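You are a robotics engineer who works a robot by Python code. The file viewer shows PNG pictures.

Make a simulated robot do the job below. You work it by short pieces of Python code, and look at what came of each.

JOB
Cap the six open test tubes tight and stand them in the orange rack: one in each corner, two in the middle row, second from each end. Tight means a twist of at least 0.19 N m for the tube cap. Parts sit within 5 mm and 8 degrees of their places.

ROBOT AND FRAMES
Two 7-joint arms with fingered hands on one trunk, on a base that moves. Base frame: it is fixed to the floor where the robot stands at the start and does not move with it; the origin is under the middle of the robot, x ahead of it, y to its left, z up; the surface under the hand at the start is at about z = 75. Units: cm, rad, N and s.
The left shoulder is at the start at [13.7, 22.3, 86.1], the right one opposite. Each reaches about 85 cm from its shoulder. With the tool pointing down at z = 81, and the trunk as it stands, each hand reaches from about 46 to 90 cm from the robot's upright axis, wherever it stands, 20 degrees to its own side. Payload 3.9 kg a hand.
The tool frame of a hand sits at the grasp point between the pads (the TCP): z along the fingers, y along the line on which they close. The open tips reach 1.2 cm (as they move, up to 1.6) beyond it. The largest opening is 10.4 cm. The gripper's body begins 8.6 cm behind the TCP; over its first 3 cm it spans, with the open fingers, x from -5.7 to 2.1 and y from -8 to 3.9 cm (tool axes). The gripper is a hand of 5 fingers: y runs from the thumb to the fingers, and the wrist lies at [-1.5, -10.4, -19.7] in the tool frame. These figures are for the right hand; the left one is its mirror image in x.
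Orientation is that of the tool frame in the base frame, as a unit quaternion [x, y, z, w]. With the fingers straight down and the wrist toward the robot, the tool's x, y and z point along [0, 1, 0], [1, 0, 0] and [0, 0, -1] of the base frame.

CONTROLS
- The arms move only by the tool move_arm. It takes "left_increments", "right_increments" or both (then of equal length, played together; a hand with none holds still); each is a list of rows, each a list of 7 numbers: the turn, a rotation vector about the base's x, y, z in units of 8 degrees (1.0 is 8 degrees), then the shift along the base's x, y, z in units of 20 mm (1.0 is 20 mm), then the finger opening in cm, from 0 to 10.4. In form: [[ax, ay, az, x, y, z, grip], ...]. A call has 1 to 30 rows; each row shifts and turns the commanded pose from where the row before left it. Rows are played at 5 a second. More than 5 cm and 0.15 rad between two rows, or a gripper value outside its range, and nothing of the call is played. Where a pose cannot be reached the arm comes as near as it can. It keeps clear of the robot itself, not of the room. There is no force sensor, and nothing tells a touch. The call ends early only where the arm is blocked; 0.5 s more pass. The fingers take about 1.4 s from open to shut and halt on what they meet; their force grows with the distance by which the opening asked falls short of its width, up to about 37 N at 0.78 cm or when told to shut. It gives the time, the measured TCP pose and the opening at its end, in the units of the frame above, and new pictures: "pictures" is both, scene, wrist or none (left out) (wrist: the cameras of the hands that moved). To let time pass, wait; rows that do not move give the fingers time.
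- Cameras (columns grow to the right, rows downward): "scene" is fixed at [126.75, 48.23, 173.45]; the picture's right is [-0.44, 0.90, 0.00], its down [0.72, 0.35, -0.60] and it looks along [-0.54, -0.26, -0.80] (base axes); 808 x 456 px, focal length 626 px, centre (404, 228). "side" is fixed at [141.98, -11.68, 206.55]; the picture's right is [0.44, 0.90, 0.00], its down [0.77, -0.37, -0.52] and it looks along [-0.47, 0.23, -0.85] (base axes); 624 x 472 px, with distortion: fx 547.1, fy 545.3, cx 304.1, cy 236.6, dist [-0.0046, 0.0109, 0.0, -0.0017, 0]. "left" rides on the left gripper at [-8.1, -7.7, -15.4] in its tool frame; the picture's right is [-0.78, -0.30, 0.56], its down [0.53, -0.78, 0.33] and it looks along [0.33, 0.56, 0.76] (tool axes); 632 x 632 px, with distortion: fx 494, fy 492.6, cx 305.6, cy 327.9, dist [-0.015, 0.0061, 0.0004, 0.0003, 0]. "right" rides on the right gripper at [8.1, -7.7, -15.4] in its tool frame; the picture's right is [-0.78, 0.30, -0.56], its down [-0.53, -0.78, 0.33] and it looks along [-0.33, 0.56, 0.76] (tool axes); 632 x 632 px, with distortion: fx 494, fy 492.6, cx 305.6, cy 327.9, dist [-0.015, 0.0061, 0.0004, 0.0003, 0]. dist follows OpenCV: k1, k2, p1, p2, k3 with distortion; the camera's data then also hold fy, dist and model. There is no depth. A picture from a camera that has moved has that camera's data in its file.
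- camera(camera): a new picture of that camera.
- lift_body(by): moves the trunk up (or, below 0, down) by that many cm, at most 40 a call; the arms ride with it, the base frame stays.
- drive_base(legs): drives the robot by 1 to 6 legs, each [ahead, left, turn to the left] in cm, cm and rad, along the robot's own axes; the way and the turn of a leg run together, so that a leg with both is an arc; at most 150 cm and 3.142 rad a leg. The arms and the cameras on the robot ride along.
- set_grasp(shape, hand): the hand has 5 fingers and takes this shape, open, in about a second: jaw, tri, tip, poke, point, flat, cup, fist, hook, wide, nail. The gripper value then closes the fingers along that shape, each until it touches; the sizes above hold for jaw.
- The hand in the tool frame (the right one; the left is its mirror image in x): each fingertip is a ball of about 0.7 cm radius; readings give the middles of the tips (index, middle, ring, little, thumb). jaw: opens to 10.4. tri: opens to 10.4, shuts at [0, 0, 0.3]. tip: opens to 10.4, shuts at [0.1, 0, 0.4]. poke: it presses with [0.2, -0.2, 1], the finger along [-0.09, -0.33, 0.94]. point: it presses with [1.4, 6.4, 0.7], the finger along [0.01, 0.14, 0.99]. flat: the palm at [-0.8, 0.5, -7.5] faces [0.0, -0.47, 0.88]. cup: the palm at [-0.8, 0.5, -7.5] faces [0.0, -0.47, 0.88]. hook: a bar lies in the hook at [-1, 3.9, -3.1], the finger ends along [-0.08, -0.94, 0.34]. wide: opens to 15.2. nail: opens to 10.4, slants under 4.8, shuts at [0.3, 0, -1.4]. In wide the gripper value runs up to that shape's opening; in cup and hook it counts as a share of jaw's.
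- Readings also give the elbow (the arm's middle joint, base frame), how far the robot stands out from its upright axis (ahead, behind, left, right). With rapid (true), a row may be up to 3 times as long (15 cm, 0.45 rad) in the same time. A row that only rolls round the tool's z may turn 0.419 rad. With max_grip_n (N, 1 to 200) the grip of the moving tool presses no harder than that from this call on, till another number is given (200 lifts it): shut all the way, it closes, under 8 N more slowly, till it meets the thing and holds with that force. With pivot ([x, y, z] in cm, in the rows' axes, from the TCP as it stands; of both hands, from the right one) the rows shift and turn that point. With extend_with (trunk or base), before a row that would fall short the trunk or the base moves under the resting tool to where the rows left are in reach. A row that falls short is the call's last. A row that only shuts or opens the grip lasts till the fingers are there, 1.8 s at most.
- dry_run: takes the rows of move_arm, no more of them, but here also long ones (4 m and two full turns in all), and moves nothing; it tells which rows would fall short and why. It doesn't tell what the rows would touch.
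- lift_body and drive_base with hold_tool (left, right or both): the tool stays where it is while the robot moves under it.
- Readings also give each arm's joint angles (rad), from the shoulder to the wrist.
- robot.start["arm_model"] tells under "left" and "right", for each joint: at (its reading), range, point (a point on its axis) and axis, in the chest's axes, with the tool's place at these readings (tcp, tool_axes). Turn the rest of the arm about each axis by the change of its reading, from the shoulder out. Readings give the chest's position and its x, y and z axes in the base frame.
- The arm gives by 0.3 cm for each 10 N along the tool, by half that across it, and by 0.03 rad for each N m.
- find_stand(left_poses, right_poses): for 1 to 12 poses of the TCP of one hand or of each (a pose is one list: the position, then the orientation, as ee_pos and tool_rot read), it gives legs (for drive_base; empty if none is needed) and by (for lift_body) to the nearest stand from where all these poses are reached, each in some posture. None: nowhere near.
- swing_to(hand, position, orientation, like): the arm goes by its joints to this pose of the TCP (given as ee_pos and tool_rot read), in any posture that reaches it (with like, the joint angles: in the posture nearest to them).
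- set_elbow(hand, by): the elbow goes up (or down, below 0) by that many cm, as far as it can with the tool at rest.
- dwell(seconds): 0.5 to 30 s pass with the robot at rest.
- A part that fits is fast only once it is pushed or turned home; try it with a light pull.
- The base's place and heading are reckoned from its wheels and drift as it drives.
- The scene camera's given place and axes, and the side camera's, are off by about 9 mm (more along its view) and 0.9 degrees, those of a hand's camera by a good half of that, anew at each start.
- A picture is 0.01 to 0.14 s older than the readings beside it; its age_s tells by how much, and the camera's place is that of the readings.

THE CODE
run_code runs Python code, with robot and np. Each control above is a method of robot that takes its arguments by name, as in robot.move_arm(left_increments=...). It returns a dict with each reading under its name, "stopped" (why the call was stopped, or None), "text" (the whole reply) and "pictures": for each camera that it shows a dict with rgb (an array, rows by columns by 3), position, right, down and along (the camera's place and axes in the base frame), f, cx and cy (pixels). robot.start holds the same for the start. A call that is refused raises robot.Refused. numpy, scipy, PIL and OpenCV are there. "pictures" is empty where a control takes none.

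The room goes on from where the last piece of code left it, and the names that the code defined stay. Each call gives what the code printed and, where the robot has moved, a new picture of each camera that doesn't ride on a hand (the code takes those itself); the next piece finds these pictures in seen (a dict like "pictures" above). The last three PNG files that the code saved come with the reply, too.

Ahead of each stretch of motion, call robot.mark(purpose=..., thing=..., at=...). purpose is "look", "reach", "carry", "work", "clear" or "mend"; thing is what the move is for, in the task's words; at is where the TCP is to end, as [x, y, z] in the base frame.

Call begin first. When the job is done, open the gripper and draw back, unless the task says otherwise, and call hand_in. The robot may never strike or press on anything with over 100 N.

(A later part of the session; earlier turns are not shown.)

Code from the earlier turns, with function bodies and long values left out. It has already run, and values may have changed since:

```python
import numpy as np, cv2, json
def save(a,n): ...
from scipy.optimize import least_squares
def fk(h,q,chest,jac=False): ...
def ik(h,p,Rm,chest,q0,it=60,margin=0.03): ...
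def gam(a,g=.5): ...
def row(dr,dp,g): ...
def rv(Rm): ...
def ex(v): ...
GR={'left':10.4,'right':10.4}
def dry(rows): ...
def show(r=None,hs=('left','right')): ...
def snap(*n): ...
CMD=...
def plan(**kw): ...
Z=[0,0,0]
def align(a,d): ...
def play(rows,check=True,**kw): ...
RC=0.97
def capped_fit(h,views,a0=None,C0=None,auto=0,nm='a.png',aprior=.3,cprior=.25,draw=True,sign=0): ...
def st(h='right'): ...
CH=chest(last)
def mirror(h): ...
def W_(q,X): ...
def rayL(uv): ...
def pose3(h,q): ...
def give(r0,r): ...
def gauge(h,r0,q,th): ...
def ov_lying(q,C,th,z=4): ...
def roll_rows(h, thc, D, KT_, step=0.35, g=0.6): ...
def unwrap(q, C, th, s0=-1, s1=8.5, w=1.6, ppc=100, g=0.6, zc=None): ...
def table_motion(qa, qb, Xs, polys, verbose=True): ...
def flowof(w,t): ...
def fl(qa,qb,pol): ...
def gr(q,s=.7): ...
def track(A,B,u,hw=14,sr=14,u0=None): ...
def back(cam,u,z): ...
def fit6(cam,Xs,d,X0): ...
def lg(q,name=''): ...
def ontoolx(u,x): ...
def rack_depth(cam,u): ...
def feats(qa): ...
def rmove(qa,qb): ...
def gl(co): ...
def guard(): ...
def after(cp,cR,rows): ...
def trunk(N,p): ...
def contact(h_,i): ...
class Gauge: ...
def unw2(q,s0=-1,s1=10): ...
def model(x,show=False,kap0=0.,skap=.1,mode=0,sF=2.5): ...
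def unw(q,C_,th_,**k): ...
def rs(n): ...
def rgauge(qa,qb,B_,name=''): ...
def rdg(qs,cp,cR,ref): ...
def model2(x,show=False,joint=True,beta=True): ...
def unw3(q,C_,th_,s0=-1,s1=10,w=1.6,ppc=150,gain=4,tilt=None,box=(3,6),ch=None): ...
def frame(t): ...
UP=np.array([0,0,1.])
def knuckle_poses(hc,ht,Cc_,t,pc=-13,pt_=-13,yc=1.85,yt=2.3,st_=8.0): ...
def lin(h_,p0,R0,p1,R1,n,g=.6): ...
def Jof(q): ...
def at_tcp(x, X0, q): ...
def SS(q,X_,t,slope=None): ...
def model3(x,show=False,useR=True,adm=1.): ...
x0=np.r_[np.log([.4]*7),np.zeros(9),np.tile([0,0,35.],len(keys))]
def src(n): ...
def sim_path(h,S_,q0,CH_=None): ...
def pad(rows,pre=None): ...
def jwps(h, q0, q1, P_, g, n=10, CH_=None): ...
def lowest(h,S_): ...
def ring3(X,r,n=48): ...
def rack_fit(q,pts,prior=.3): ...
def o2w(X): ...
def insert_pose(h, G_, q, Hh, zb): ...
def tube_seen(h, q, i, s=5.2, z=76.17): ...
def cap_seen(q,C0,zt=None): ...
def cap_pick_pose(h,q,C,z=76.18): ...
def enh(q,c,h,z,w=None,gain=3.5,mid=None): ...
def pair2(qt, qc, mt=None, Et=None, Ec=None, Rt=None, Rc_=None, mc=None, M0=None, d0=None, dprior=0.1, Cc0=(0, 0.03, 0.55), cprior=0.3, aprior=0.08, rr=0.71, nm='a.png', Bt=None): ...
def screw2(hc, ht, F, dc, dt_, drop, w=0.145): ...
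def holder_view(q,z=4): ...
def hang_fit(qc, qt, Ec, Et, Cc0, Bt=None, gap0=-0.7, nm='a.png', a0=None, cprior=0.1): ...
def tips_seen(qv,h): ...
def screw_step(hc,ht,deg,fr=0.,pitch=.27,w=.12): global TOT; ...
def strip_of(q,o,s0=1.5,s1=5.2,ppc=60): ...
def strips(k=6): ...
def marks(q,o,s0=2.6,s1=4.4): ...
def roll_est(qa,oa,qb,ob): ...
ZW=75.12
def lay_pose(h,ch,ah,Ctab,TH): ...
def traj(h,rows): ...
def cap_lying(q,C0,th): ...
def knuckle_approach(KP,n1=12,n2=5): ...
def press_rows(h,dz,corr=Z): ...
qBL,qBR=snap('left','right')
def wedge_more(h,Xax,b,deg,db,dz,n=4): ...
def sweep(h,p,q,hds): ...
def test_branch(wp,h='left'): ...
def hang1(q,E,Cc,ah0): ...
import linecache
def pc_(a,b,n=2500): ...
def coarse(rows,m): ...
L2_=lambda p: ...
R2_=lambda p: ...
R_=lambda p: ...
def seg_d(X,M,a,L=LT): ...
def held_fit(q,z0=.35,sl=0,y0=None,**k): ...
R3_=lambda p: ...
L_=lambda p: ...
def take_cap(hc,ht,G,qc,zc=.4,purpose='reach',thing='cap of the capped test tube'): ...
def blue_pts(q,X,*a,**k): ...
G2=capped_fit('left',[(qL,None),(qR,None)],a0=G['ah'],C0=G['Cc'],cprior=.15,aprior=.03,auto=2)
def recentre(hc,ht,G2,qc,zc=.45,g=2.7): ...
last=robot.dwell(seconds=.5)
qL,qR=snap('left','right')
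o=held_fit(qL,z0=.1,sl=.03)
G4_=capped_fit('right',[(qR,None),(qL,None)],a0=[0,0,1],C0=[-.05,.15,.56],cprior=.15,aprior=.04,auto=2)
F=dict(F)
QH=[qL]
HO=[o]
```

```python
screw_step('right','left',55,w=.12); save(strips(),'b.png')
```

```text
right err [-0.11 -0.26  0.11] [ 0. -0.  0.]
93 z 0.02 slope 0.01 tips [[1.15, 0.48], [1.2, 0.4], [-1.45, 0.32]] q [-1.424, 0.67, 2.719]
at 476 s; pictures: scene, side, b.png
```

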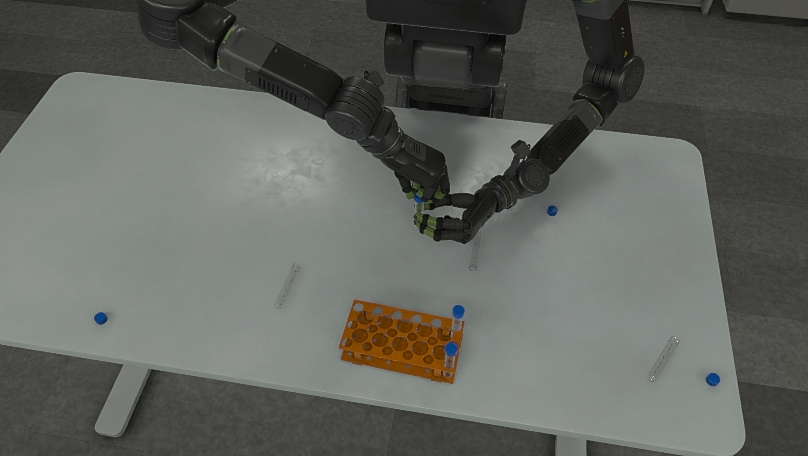

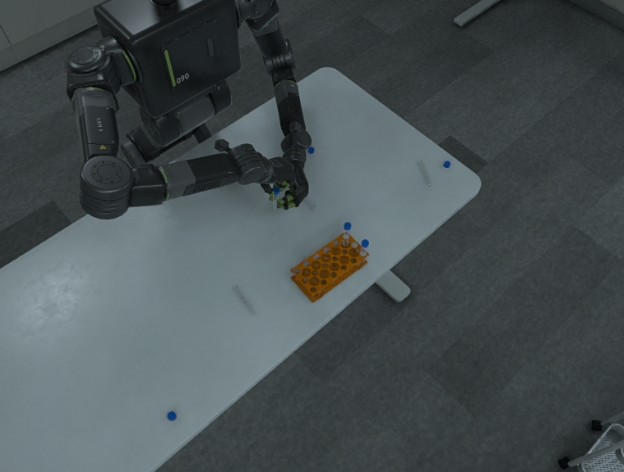

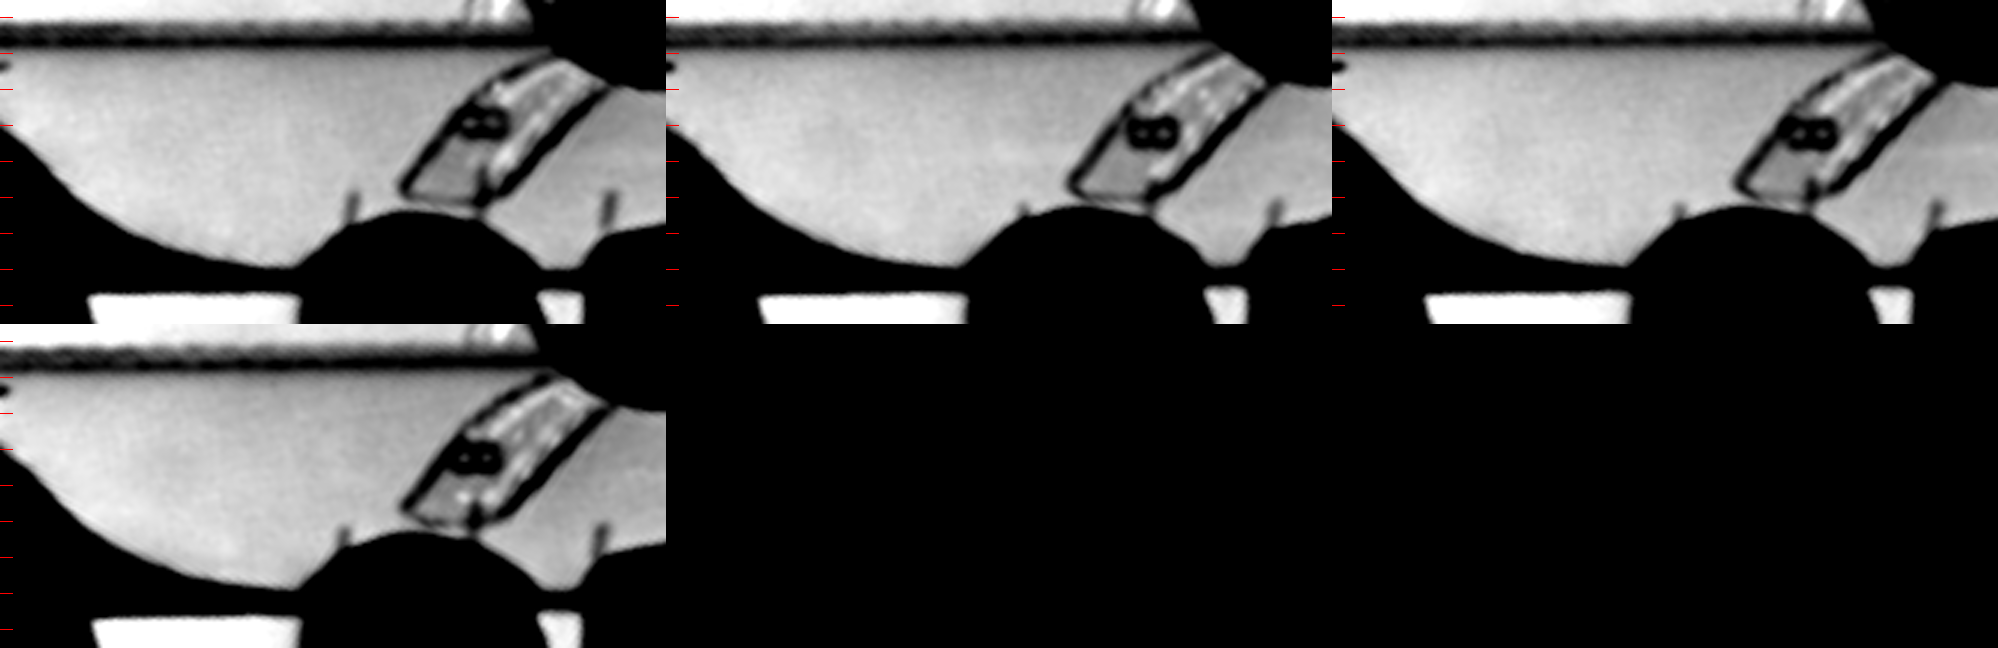

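```python
screw_step('right','left',22,w=.1); save(strips(),'b.png'); print(last['right_joint angles'])
```

```text
right err [-0.06 -0.27  0.14] [ 0. -0. -0.]
115 z 0.05 slope -0.05 tips [[1.15, 0.48], [1.2, 0.4], [-1.45, 0.32]] q [-2.356, 1.682, 2.847]
[0.517, 0.206, -0.649, 2.058, -2.356, 1.682, 2.847]
at 479 s; pictures: scene, side, b.png
```

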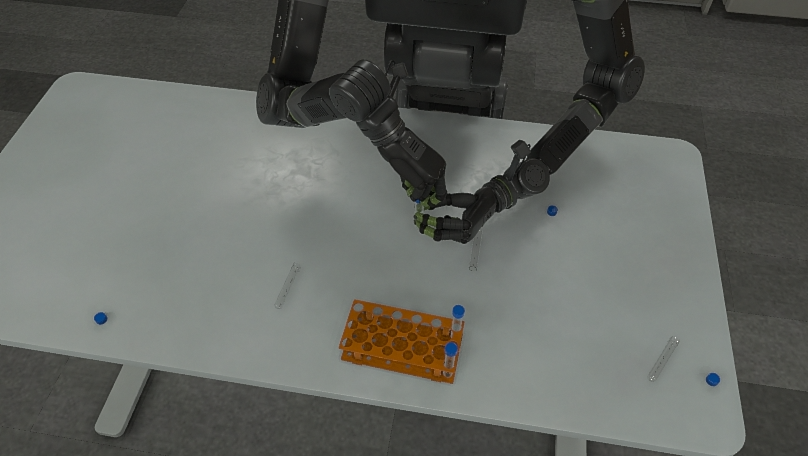

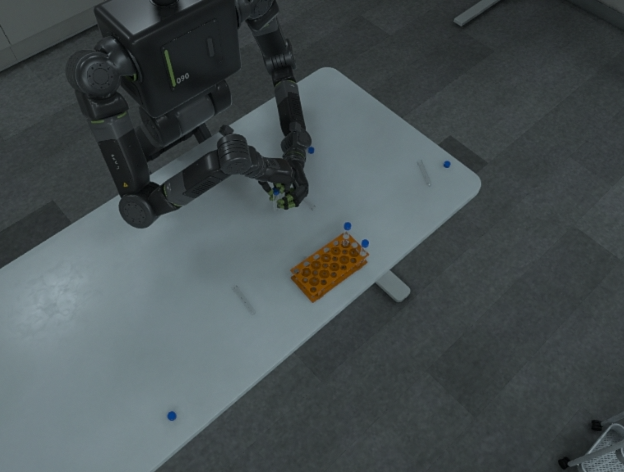

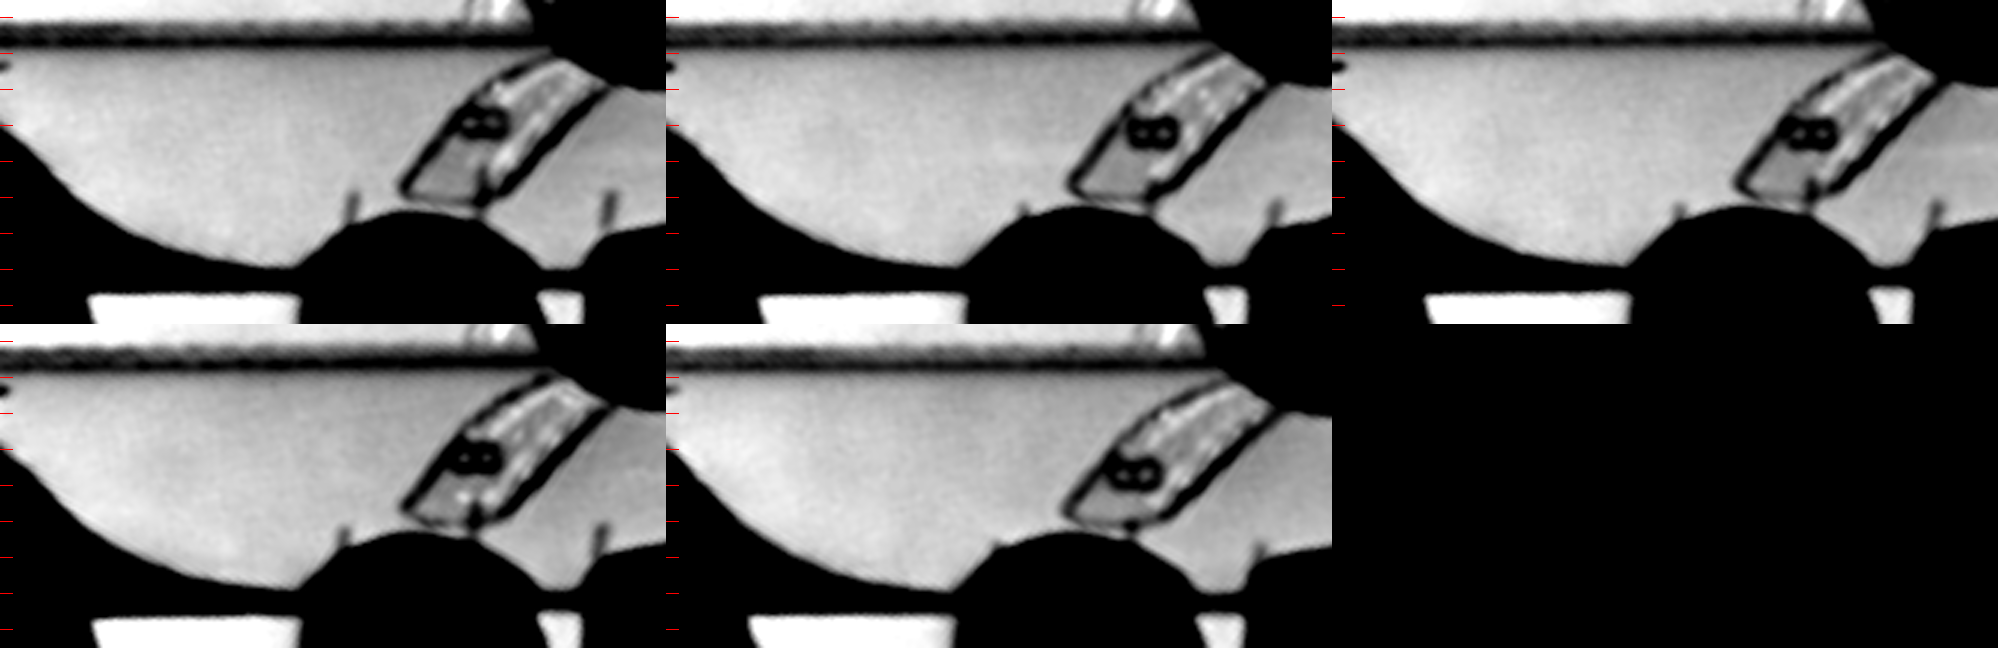

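```python
import re
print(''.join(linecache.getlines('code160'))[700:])
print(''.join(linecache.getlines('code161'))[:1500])
try:
    s=least_squares(lambda x:model(x,skap=.01),x0); print(s.cost,np.exp(s.x[:7]),np.round(s.x[12:].reshape(-1,3),1).tolist())
except Exception as e: print(repr(e))
```

```text
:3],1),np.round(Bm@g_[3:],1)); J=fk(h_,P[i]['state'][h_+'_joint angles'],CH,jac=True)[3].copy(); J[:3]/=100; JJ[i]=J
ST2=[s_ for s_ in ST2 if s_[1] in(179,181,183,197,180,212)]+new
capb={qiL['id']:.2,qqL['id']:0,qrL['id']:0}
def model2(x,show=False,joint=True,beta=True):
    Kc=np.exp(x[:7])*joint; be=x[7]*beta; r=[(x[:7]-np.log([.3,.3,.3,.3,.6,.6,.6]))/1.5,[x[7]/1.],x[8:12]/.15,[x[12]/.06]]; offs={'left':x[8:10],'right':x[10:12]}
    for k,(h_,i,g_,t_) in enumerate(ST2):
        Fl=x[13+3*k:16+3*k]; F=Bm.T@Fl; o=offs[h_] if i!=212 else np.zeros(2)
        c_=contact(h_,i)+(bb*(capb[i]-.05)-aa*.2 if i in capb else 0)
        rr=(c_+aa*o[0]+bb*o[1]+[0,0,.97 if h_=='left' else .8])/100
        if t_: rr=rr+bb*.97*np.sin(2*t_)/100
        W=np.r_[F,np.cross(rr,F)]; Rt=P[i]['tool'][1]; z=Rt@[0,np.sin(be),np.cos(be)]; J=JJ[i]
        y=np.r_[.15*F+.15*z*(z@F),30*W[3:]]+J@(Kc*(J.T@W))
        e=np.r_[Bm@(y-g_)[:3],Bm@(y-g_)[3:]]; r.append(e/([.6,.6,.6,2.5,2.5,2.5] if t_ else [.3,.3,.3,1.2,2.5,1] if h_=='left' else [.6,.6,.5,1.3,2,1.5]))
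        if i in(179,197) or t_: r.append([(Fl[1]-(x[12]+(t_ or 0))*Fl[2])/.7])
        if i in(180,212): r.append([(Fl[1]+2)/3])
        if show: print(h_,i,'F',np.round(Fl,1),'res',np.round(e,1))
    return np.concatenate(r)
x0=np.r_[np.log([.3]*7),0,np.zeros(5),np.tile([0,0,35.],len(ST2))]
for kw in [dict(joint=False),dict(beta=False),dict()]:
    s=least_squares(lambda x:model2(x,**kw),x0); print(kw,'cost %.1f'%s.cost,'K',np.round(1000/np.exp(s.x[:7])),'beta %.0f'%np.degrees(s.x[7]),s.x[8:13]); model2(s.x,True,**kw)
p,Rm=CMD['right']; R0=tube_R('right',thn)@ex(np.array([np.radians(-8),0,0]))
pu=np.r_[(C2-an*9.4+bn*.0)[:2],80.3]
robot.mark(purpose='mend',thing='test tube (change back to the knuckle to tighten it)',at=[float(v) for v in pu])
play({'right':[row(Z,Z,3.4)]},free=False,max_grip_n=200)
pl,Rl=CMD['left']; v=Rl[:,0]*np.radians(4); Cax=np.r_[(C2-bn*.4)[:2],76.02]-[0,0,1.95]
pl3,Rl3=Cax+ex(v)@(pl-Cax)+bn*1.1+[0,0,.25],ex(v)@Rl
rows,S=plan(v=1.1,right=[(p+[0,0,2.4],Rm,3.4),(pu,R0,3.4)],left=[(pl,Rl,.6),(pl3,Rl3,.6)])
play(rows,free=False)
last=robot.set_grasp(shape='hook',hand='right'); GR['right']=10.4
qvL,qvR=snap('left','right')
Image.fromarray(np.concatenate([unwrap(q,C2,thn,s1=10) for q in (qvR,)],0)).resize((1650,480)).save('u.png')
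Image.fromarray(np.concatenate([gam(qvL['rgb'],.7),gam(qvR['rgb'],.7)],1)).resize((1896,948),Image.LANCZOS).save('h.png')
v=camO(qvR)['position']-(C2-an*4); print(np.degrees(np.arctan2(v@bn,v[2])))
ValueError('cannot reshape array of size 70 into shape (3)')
at 479 s; pictures: none, as the robot has not moved
```

```python
for kw in [dict(joint=False),dict(beta=False),dict()]:
    s=least_squares(lambda x:model2(x,**kw),x0); print(kw,'cost %.1f'%s.cost,'Kc',np.exp(s.x[:7]),'beta %.0f'%np.degrees(s.x[7]),s.x[8:13]); print(np.round(s.x[13:].reshape(-1,3),1).tolist())
    if kw==dict(beta=False): KC_=np.exp(s.x[:7])
def comp(h,q,Rt,rr):
    # mm and mrad at the TCP per N at the contact (rr: contact - TCP, cm)
    J=fk(h,q,CH,jac=True)[3].copy(); J[:3]/=100; z=Rt[:,2]; o=[]
    for F_ in np.eye(3):
        W=np.r_[F_,np.cross(rr/100,F_)]; o.append(np.r_[.15*F_+.15*z*(z@F_),30*W[3:]]+J@(KC_*(J.T@W)))
    return np.array(o).T
_,_,B5_=frame(np.radians(170.1))
Cm=comp('left',qBL['state']['left_joint angles'],qBL['tool'][1],np.array([61.7,20.8,77.05])-qBL['tool'][0])
print(np.round(np.vstack([B5_@Cm[:3],B5_@Cm[3:]])@B5_.T,2))
```

```text
{'joint': False} cost 89.5 Kc [0.3 0.3 0.3 0.3 0.6 0.6 0.6] beta -21 [-0.7   0.03 -0.34  0.09 -0.06]
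[[-11.4, -3.1, 36.4], [-10.6, -0.6, 36.2], [-12.4, 0.7, 37.4], [-14.6, -3.3, 51.8], [2.1, -0.3, 44.5], [14.1, 4.8, 41.1], [-17.1, 5.0, 51.0], [-21.6, 0.8, 53.8], [-23.8, 1.1, 68.5], [-280.6, -709.9, 1410.4], [1262.5, 18.7, 137.1], [31.3, 391.5, 130.8], [586.0, -16.2, 204.9], [965.2, -2468.1, 1171.1], [493.8, 901.5, -1029.4], [-663.5, -1205.4, 251.2], [-2033.2, -136.6, 2366.7], [91.9, -379.9, 2738.8], [146.6, -1227.4, -975.0], [2602.3, 1011.2, -245.9], [258.0, 0.0, 35.0], [0.0, 0.0, 35.0], [0.0, 0.0, 35.0]]
{'beta': False} cost 45.8 Kc [0.31 1.14 0.47 0.14 2.81 1.57 0.57] beta 0 [-0.14  0.57 -0.17 -0.04 -0.04]
[[2.6, -0.9, 26.1], [3.0, 2.0, 26.6], [2.0, 2.5, 27.2], [4.7, -1.6, 37.3], [-2.1, -2.6, 29.0], [5.2, -3.3, 27.7], [3.2, 4.0, 34.9], [0.1, 1.5, 36.5], [2.2, 1.5, 46.9], [-0.0, -3.6, 39.2], [-0.1, -1.8, 36.7], [-13.3, 1.7, 38.6], [3.5, -8.1, 32.1], [-0.0, -2.3, 31.5], [-0.0, 1.2, 39.8], [0.0, -0.1, 29.9], [-4.2, 3.9, 39.5], [3.4, 1.9, 42.4], [-0.0, -0.0, 30.6], [6.5, 5.4, 27.5], [0.9, 0.0, 35.0], [0.0, 0.0, 35.0], [0.0, 0.0, 35.0]]
{} cost 43.4 Kc [0.37 1.17 0.31 0.16 2.25 1.72 0.87] beta -11 [-0.16  0.46 -0.2  -0.05 -0.01]
[[1.8, 0.0, 26.6], [2.2, 2.9, 27.2], [1.3, 3.4, 27.9], [3.6, -0.1, 38.0], [-2.4, -3.5, 29.8], [5.3, -4.3, 29.5], [1.8, 5.3, 35.0], [-1.3, 2.8, 36.9], [0.5, 3.3, 47.5], [0.0, -21.8, 49.6], [-12.2, -18.7, 46.9], [37.2, -40.0, 21.6], [29.3, 22.6, 26.4], [-30.8, 9.7, 46.8], [-7.3, 28.3, 62.1], [-16.1, 46.4, 18.1], [-15.7, 48.4, 58.1], [-11.6, -18.5, 11.2], [27.1, -59.3, 58.8], [35.8, -19.3, -8.9], [-44.2, 0.0, 35.0], [0.0, 0.0, 35.0], [0.0, 0.0, 35.0]]
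[[ 0.35 -0.01 -0.09]
 [-0.01  0.5  -0.04]
 [-0.07 -0.03  0.4 ]
 [ 0.02  0.66  0.49]
 [-0.67 -0.07 -0.92]
 [-0.61  1.36  0.05]]
at 479 s; pictures: none, as the robot has not moved
```

```python
s=least_squares(lambda x:model2(x,beta=False),x0); KC_=np.exp(s.x[:7])
Ctab=np.array([61.7,20.8,ZW+RC])
def rep_cfg(h,p,Rm,seed,X,B_):
    q,ok=ik(h,p,Rm,CH,seed,it=100); Cm=comp(h,q,Rm,X-p); M_=B_@Cm[:3]@B_.T
    return '%s %s %s elb %.0f  bb %.2f zz %.2f bz %.2f az %.2f'%(h,ok,np.round(q,2),fk(h,q,CH)[2][3][2],M_[1,1],M_[2,2],M_[1,2],M_[0,2])
for t in(170,185,200,215,225):
    TH=np.radians(t); a_,b_,B_=frame(TH); KP=knuckle_poses('left','right',Ctab,TH,yt=2.45,st_=8.1,pt_=-16.5); print(t)
    print('  ',rep_cfg('left',*KP['left'],[1.2,.52,-2.,1.5,1.8,-.6,-.7],Ctab+UP,B_))
    print('  ',rep_cfg('right',*KP['right'],[1.1,.6,-1.8,1.5,-1.,.4,2.5],Ctab-a_*8.1+UP*.6,B_))
    print('  ',rep_cfg('right',*KP['right'],[1.0,.64,-1.82,1.59,-2.78,.11,-2.53],Ctab-a_*8.1+UP*.6,B_))
show()
```

```text
170
   left True [ 1.    0.59 -1.71  1.5   2.11 -0.81 -1.59] elb 105  bb 0.54 zz 0.42 bz -0.07 az -0.10
   right True [ 1.34  0.5  -2.35  1.63 -0.99 -0.32  2.29] elb 112  bb 0.42 zz 0.42 bz 0.10 az -0.06
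   right True [ 0.99  0.66 -1.8   1.63 -2.8   0.15 -2.54] elb 105  bb 0.47 zz 0.45 bz 0.13 az 0.00
185
   left True [ 0.99  0.67 -1.76  1.65  2.   -0.52 -1.33] elb 106  bb 0.52 zz 0.41 bz -0.08 az -0.10
   right True [ 0.95  0.58 -1.64  1.44 -1.17  0.32  1.94] elb 104  bb 0.56 zz 0.45 bz 0.12 az -0.06
   right True [ 1.28  0.47 -2.19  1.44 -2.66 -0.18 -2.53] elb 111  bb 0.50 zz 0.44 bz 0.10 az -0.02
200
   left True [ 1.11  0.68 -2.    1.78  1.58 -0.15 -0.69] elb 108  bb 0.46 zz 0.41 bz -0.10 az -0.10
   right True [ 0.91  0.44 -1.5   1.22 -1.05  0.67  1.62] elb 102  bb 0.64 zz 0.46 bz 0.12 az -0.06
   right True [ 1.38  0.25 -2.42  1.22 -2.67 -0.5  -2.45] elb 113  bb 0.55 zz 0.43 bz 0.08 az -0.04
215
   left True [ 0.67  0.74 -1.51  1.89  0.68 -0.4   0.07] elb 101  bb 0.47 zz 0.44 bz -0.15 az -0.03
   right True [ 0.95  0.27 -1.47  0.97 -1.    0.96  1.39] elb 102  bb 0.69 zz 0.47 bz 0.13 az -0.08
   right True [ 1.38  0.07 -2.54  0.97 -2.75 -0.8  -2.38] elb 112  bb 0.60 zz 0.43 bz 0.07 az -0.06
225
   left True [ 0.51  0.71 -1.37  1.94  0.34 -0.53  0.37] elb 98  bb 0.43 zz 0.45 bz -0.15 az -0.00
   right True [ 0.98  0.14 -1.47  0.77 -0.99  1.14  1.25] elb 102  bb 0.69 zz 0.47 bz 0.13 az -0.09
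   right False [ 1.33 -0.   -2.54  0.81 -2.83 -0.96 -2.38] elb 111  bb 0.63 zz 0.43 bz 0.06 az -0.08
t 479.4 stopped None chest [27.11, 9.76, 121.14]
left [63.28 20.64 86.15] x [ 0.   -0.01 -1.  ] z [ 0.39 -0.92  0.01] hd 23.0 w 1.01 
   q [-0.188, 0.412, -0.506, 1.806, 2.412, -0.279, -0.6] elb [17.69, 42.99, 90.78] 
   tips [[-0.84, 1.15, 0.48], [0.92, 1.2, 0.4], [2.5, -0.4, -6.55], [3.72, -0.5, -7.02], [0.01, -1.45, 0.32]]
right [63.26 20.24 91.43] x [-1.    0.01 -0.03] z [ 0.03 -0.04 -1.  ] hd 89.6 w 1.14 
   q [0.517, 0.206, -0.649, 2.058, -2.356, 1.682, 2.847] elb [54.42, -11.88, 93.19] 
   tips [[0.92, 1.04, 0.36], [-0.92, 1.44, 0.41], [-2.5, -0.38, -6.47], [-3.69, -0.58, -6.98], [-0.1, -1.4, 0.34]]
at 479 s; pictures: none, as the robot has not moved
```

```python
robot.mark(purpose='clear',thing='third cap: let go',at=[float(v) for v in CMD['right'][0]+[0,0,3.5]])
play({'right':[row(Z,Z,3.3)]},free=False)
pr,Rr=CMD['right']; v=UP*np.radians(7)
play({'right':[row(v*f,F['d']*z,3.3) for z,f in((.7,.3),(1.4,1),(1.5,1))]})
qL,qR=snap('left','right'); st('left'); print(last['right_joint angles'])
o=held_fit(qL,z0=HO[-1]['z'],sl=HO[-1]['sl']); print(o['z'],o['sl'])
Ft=capped_fit('left',[(qL,None),(qR,None)],a0=[1,0,0],C0=[-4.75,-.15,.15],auto=2,aprior=.05,cprior=.3)
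ah=-Ft['ah']; ch=Ft['Cc']; print('at pinch',ch-ah*ch[0]/ah[0])
```

```text
right err [-0.1  -0.24  0.12] [-0. -0. -0.]
   right err [-0.04  0.03  0.12] [ 0.   -0.01  0.  ]
   left w 0.91 I [-0.86, 1.12, 0.36] M [0.83, 1.12, 0.47] T [0.1, -1.51, 0.26]
[0.684, 0.232, -0.684, 1.991, -2.087, 1.719, 2.7]
0.12641962952013935 0.06480384169382558
cap in hand [-4.62 -0.36  0.08] axis in hand [1.   0.04 0.04] sd [0.02 0.04 0.09 0.   0.  ] 
  C [62.98 20.64 90.84] a [-0.06  0.04  1.  ] (4.0 deg off vertical) bottom [63.53 20.29 81.46] off [-0.04  0.   -0.04  0.3   0.12] cost 19.1/155
at pinch [ 0.   -0.18  0.29]
at 483 s; pictures: scene, side, a.png
```

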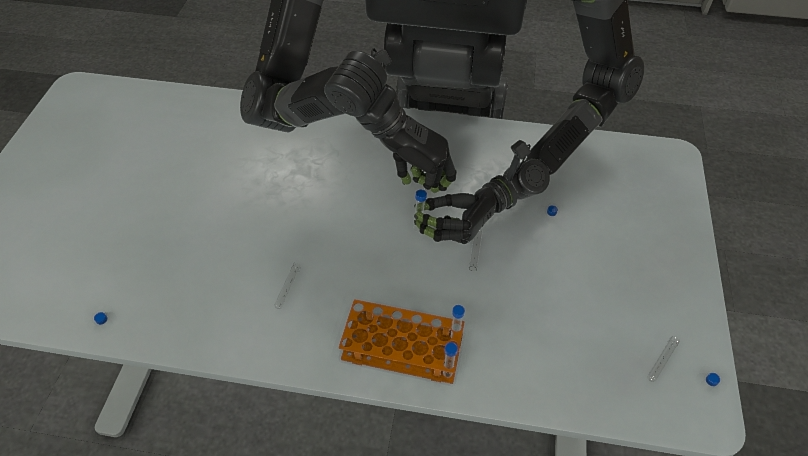

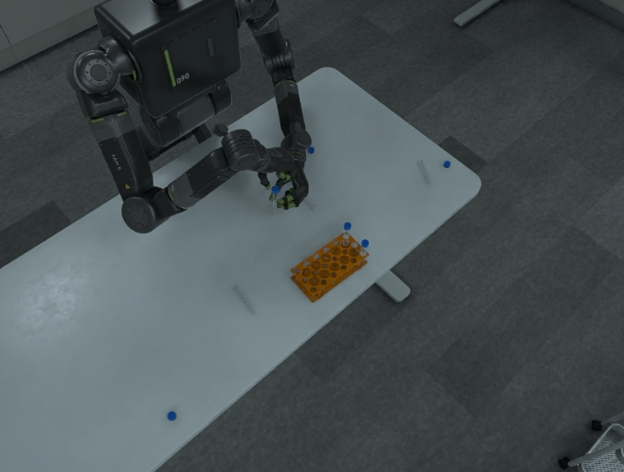

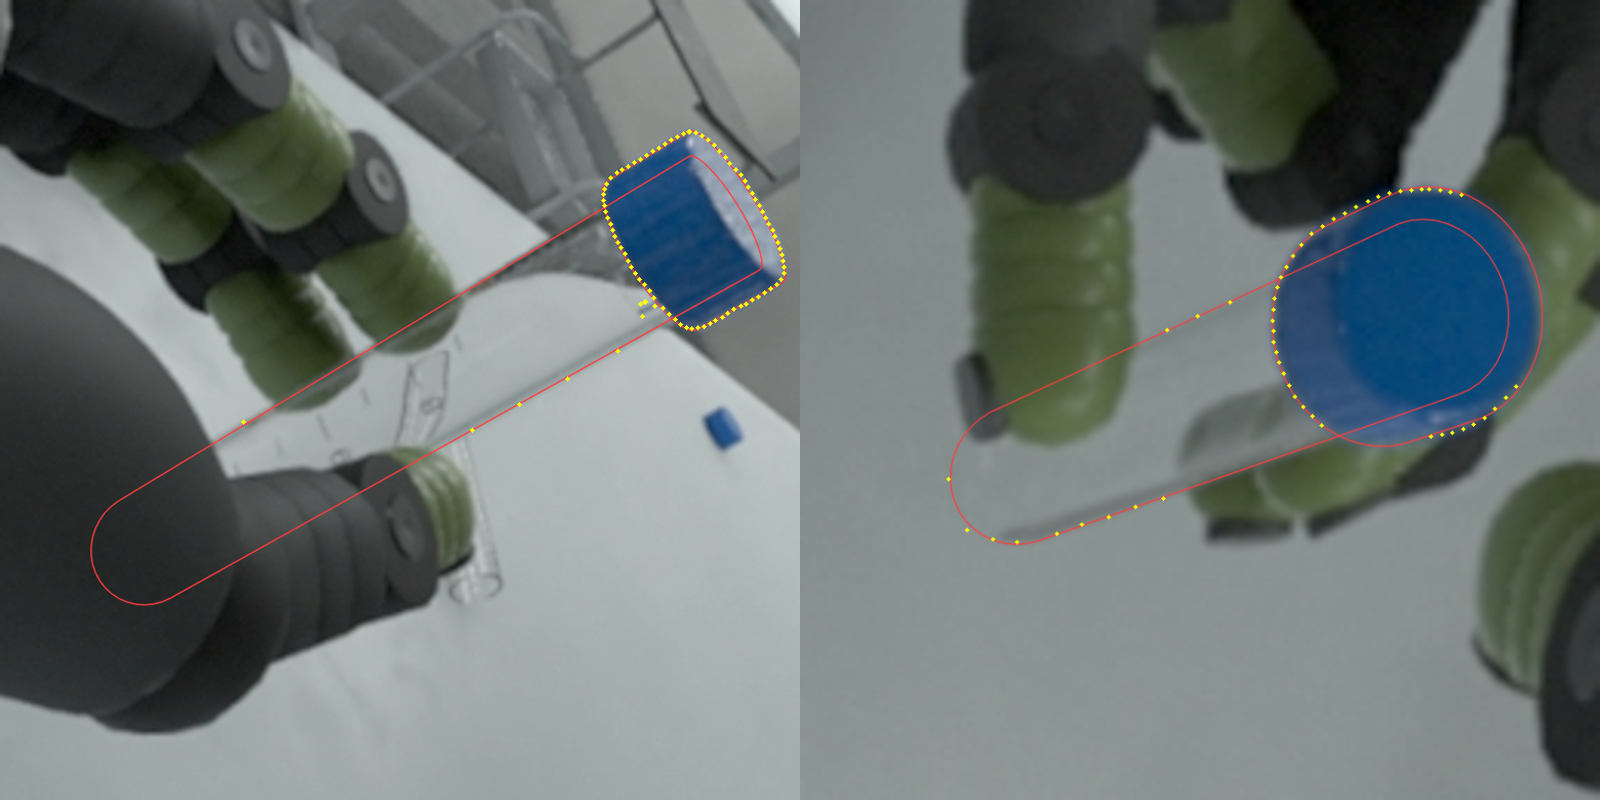

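```python
SPH={'tri':np.array([(0,-2.4,.3,.8),(.9,2.3,.4,.8),(-.9,2.3,.4,.8),(0,-3.6,-2,1.1),(0,3.6,-2,1.7),(0,-4.4,-5,1.5),(0,3.6,-5,1.9),(-3.2,1.5,-4,2),(-4.3,1.3,-5,1.6),(-1.5,0,-8.5,4),(-1.5,-3,-12,4.2),(-1.5,-7,-16,4),(-1.5,-10.4,-19.7,5),(8.1,-7.7,-15.4,2.6),(4.5,-7.7,-15.4,1.5)]),}
def hh(rows,extra=None):
    TL=traj('left',rows) if 'left' in rows else [CMD['left']]; TR=traj('right',rows) if 'right' in rows else [CMD['right']]
    n=max(len(TL),len(TR)); TL+=[TL[-1]]*(n-len(TL)); TR+=[TR[-1]]*(n-len(TR)); o=[]
    for (pl_,Rl_),(pr_,Rr_) in zip(TL,TR):
        SL=SPH['tri']*[-1,1,1,1]; SR=SPH['tri']
        if extra:
            E=np.array([np.r_[np.array(extra[1])+np.array(extra[2])*s_,1.] for s_ in np.arange(0,9.1,1.5)])
            if extra[0]=='left': SL=np.vstack([SL,E])
            else: SR=np.vstack([SR,E])
        A=pl_+SL[:,:3]@Rl_.T; B=pr_+SR[:,:3]@Rr_.T
        o.append((np.linalg.norm(A[:,None]-B[None],axis=2)-SL[:,3:]-SR[:,3]).min())
    return np.round(o,1)
TH=np.radians(195); Ctab=np.array([61.7,20.8,ZW+RC]); aT,bT,BT=frame(TH)
pl_,Rl_=lay_pose('left',[-4.65,-.3,.15],[-1,-.035,-.025],Ctab,TH); print(pl_)
pR,RR=CMD['right']; pL,RL=CMD['left']
KP=knuckle_poses('left','right',Ctab,TH,yt=2.45,st_=8.1,pt_=-16.5)
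pRh=np.r_[(Ctab-aT*9.4-bT*9.5)[:2],84.]; RRh=KP['right'][1]
Rmid=ex(rv(Rl_@RL.T)*.7)@RL
r1,S1=plan(v=3.0,left=[(np.r_[(pl_[:2]*.7+pL[:2]*.3),81.5],Rmid,0),(pl_+UP*1.6,Rl_,0),(pl_+UP*.1,Rl_,0)],smooth=1.8)
r2,S2=plan(right=[(pR+np.array([5,-6,-1.]),ex(rv(RRh@RR.T)*.6)@RR,3.3),(pRh,RRh,3.3)])
print(len(r1['left']),len(r2['right']),lowest('left',S1['left'][:-4]))
for lead in(0,2,4):
    rows=pad({**r1,**r2},{'left':lead}); print(lead,dry(rows)[:160],hh(rows,('left',ch,[1,0,0])))
print(np.round(sim_path('left',S1['left'],last['left_joint angles'])[::4],2)); print(np.round(sim_path('right',S2['right'],last['right_joint angles'])[::3],2))
```

```text
[66.23 21.87 76.26]
18 6 77.92118117282251
0 every row is in reach [2.5 2.  3.  4.5 4.5 4.2 4.  3.6 3.3 3.  2.7 2.6 2.5 2.1 1.9 2.1 2.  1.6 1.8]
2 every row is in reach [2.5 1.7 2.7 4.4 4.6 4.5 4.8 4.4 4.  3.6 3.3 3.  2.7 2.6 2.5 2.1 1.9 2.1 2.  1.6 1.8]
4 every row is in reach [2.5 1.7 2.7 4.4 4.9 4.8 5.2 5.  4.8 4.4 4.  3.6 3.3 3.  2.7 2.6 2.5 2.1 1.9 2.1 2.  1.6 1.8]
[[-0.19  0.42 -0.51  1.81  2.41 -0.28 -0.6   1.  ]
 [ 0.07  0.59 -0.67  1.73  2.27 -0.42 -0.61  1.  ]
 [ 0.38  0.67 -0.89  1.67  2.02 -0.57 -0.6   1.  ]
 [ 0.65  0.65 -1.09  1.65  1.71 -0.73 -0.59  1.  ]
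 [ 0.83  0.56 -1.28  1.64  1.38 -0.88 -0.62  1.  ]]
[[ 0.69  0.22 -0.69  1.98 -2.09  1.72  2.7   1.  ]
 [ 0.52  0.41 -0.45  1.9  -1.87  1.53  2.34  1.  ]
 [ 0.44  0.39 -0.41  1.6  -1.8   1.37  1.96  1.  ]]
at 483 s; pictures: scene, side
```

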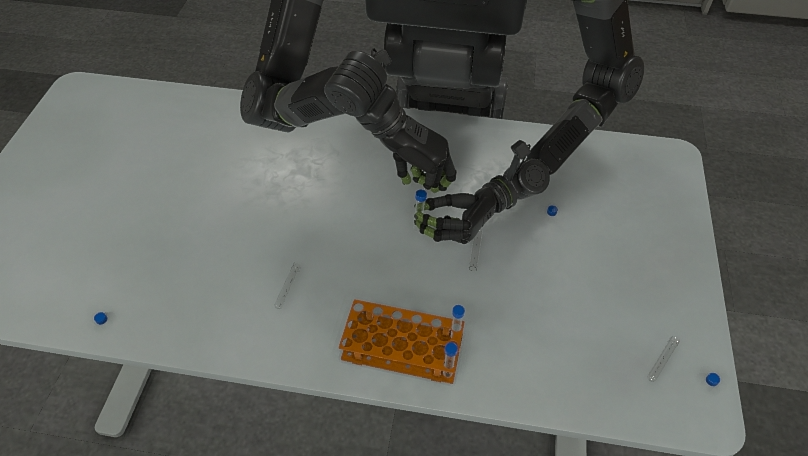

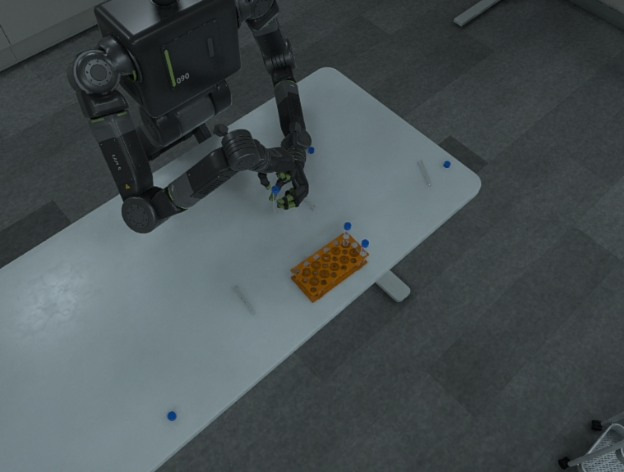

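```python
pRh=np.r_[(Ctab-aT*9.0-bT*10.2)[:2],84.]
r2,S2=plan(v=2.2,right=[(pR+np.array([4,-5.5,.5]),ex(rv(RRh@RR.T)*.6)@RR,3.3),(pRh,RRh,3.3)])
rows=pad({**r1,**r2}); print(hh(rows,('left',ch,[1,0,0])))
robot.mark(purpose='carry',thing='third tube: lay it on the table to tighten its cap',at=[float(v) for v in pl_])
play(rows,free=False); st('left'); show()
qL,qR=snap('left','right')
save(np.hstack([gam(qL['rgb'],.7),gam(qR['rgb'],.7)]),'a.png')
G=capped_fit('left',[(qL,None),(qR,None)],a0=Ft['ah'],C0=Ft['Cc'],auto=2,aprior=.05,cprior=.3,nm='b.png')
```

```text
[2.5 2.4 3.  4.1 5.  5.1 5.3 4.5 3.9 3.3 3.1 3.  2.9 2.5 2.3 2.3 2.5 2.1 2.2]
   left err [ 0.07 -0.04  0.06] [-0.    0.    0.01]
   right err [ 0.05 -0.15 -0.1 ] [-0.   -0.   -0.01]
   left w 1.05 I [-0.86, 1.12, 0.36] M [0.85, 1.25, 0.47] T [0.08, -1.5, 0.32]
t 487.4 stopped None chest [27.25, 9.74, 121.09]
left [66.3  21.83 76.42] x [ 0.95  0.3  -0.  ] z [-0. -0. -1.] hd -72.6 w 1.05 
   q [0.834, 0.522, -1.325, 1.607, 1.299, -0.887, -0.644] elb [42.36, 51.87, 101.32] 
   tips [[-0.86, 1.12, 0.36], [0.85, 1.25, 0.47], [2.5, -0.4, -6.55], [3.72, -0.5, -7.02], [0.08, -1.5, 0.32]]
right [73.08 13.13 83.9 ] x [-0.96 -0.25 -0.09] z [ 0.01  0.29 -0.96] hd 106.2 w 3.24 
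   q [0.412, 0.415, -0.393, 1.627, -1.785, 1.372, 1.957] elb [53.03, -19.35, 93.92] 
   tips [[0.88, 2.39, 0.38], [-0.88, 2.26, 0.44], [-2.46, -0.76, -5.49], [-3.63, -0.87, -6.18], [-0.04, -2.43, 0.29]]
cap in hand [-4.6  -0.31  0.01] axis in hand [1.   0.05 0.06] sd [0.02 0.05 0.09 0.01 0.  ] 
  C [61.84 20.75 76.48] a [-0.97 -0.25  0.06] (86.3 deg off vertical) bottom [70.93 23.05 75.87] off [-0.02  0.09 -0.01  0.23  0.08] cost 6.0/150
at 487 s; pictures: scene, side, a.png, b.png
```

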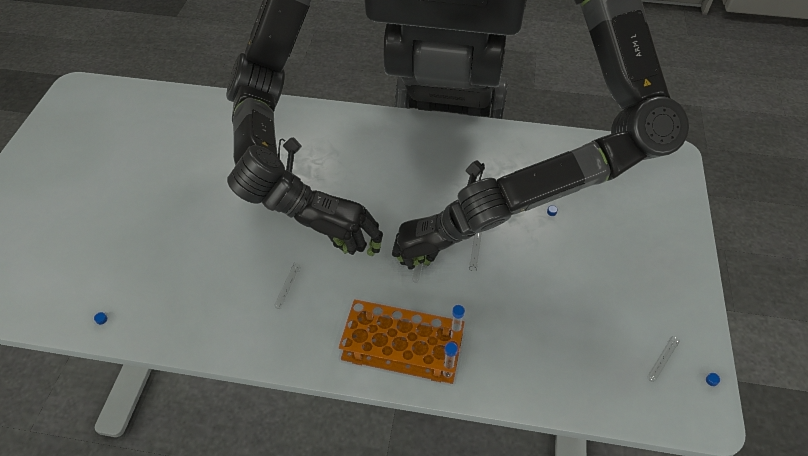

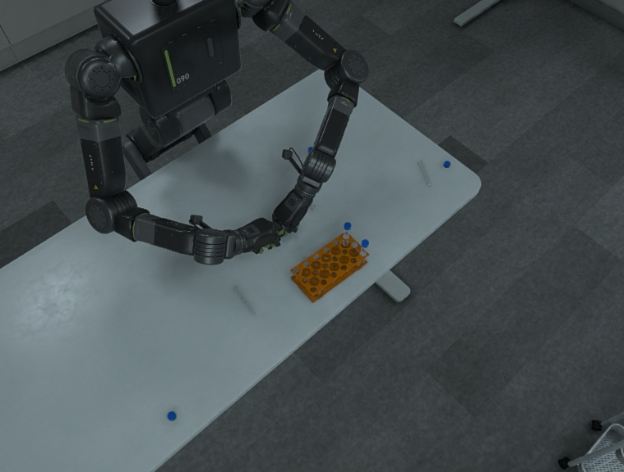

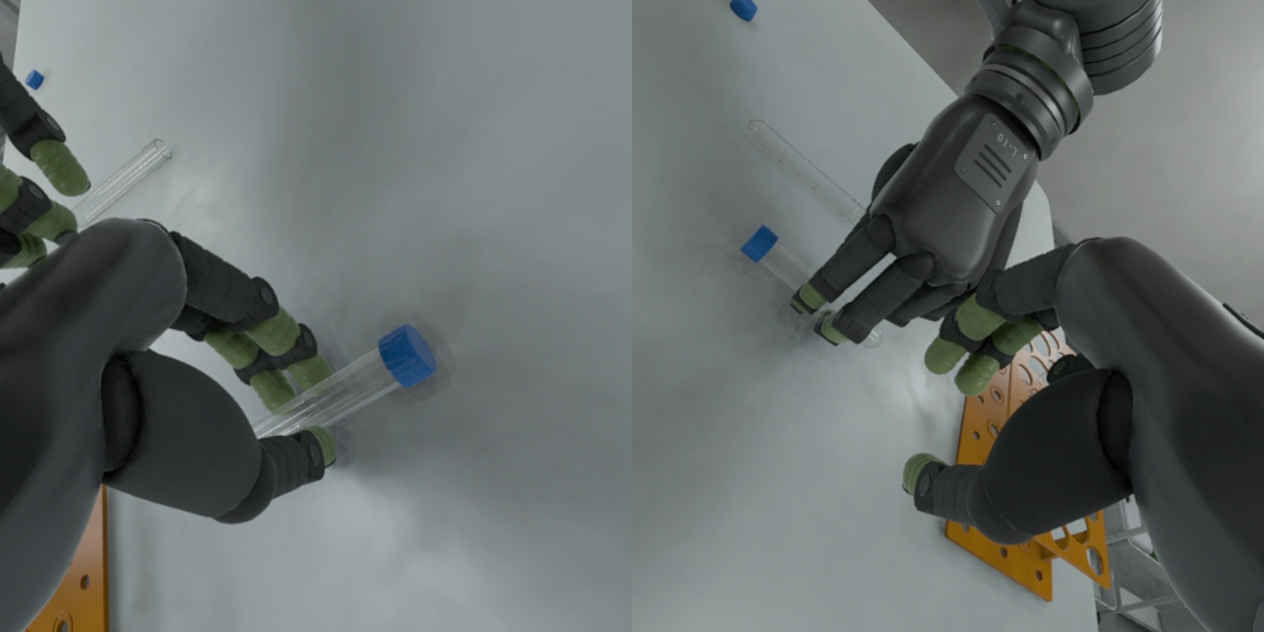

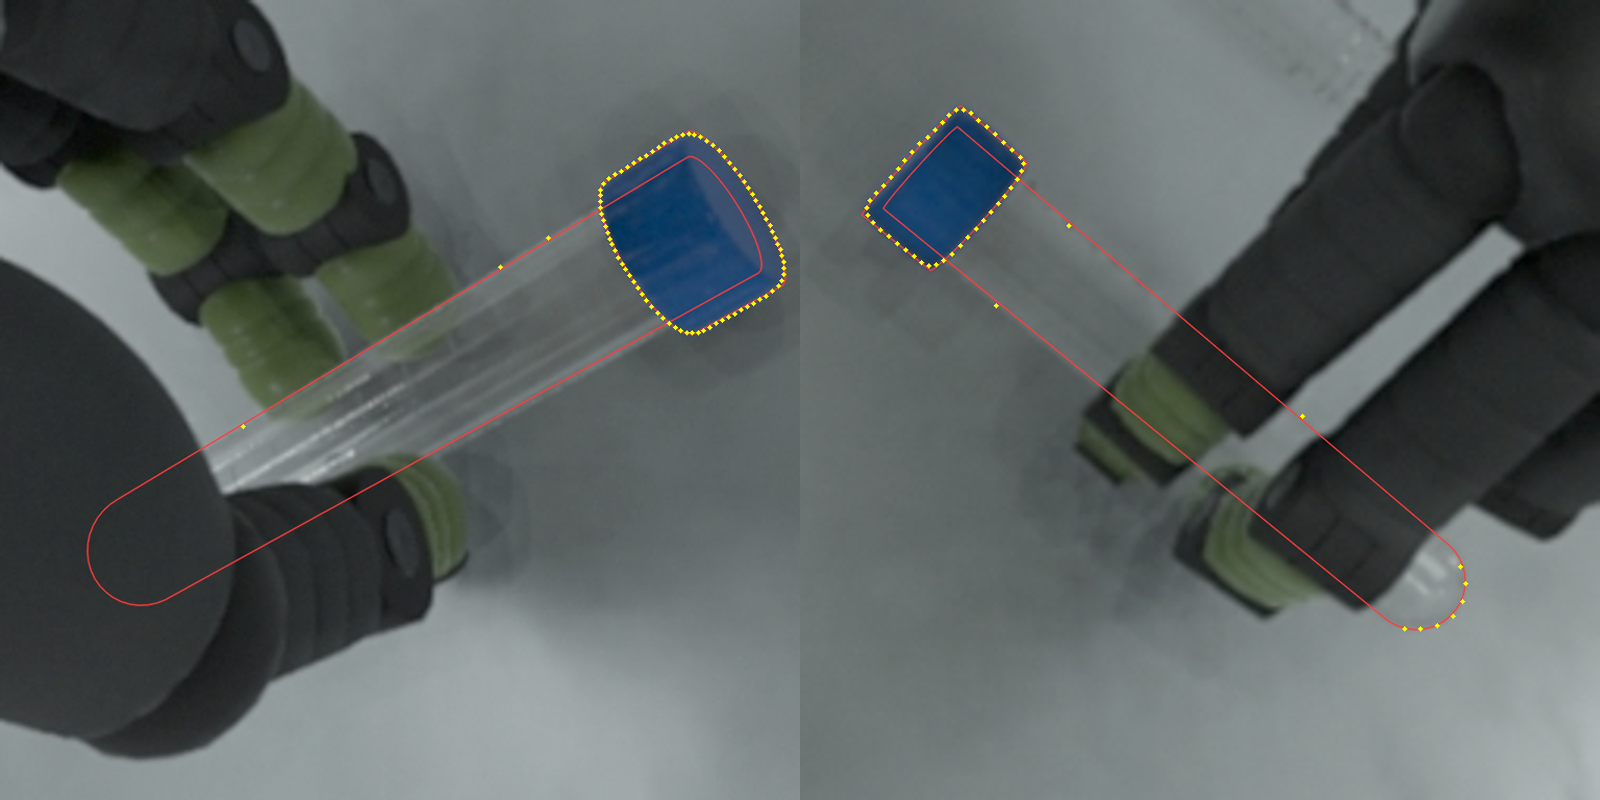

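```python
pL,RL=CMD['left']
robot.mark(purpose='reach',thing='third tube and its cap: knuckles on them to tighten',at=[float(v) for v in KP['left'][0]])
play({'left':[row(Z,[0,0,-.2],0)]},free=False)
play({'left':[row(Z,Z,3.2)]},free=False)
pu=np.r_[(KP['left'][0]+aT*1.0+bT*.5)[:2],81.5]
rows,S=plan(v=2.0,smooth=1,left=[(pL+[0,0,2.6],RL,3.2),(pu,KP['left'][1],3.2)]); print(len(rows['left']),hh(rows)); play(rows)
last=robot.set_grasp(shape='hook',hand='left'); GR['left']=10.4
last=robot.set_grasp(shape='hook',hand='right'); GR['right']=10.4
qL,qR=snap('left','right')
th=TH; CR=cap_lying(qR,Ctab,th); CL=cap_lying(qL,Ctab,th); print(CR,CL)
save(np.hstack([gam(qL['rgb'],.7),gam(qR['rgb'],.7)]),'a.png')
save(np.vstack([unw3(qR,CR,th),unw3(qL,CL,th)]),'b.png')
print(rep_cfg('right',*KP['right'],last['right_joint angles'],Ctab-aT*8.1+UP*.6,BT)); print(rep_cfg('left',*KP['left'],last['left_joint angles'],Ctab+UP,BT))
```

```text
left err [-0.   -0.08  0.13] [-0.   -0.    0.01]
   left err [-0.02 -0.1   0.13] [-0.    0.    0.01]
7 [2.3 2.1 2.3 3.8 5.1 6.5 8.  8.9]
   left err [-0.15 -0.08  0.19] [-0.  0. -0.]
[61.74 20.58 76.09] [61.7  20.61 76.09]
right True [ 0.41  0.19 -0.52  1.29 -1.92  1.16  1.76] elb 92  bb 0.62 zz 0.49 bz 0.17 az -0.04
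left True [ 0.63  0.7  -1.31  1.74  1.5  -0.64 -0.96] elb 100  bb 0.54 zz 0.43 bz -0.12 az -0.09
at 495 s; pictures: scene, side, a.png, b.png
```

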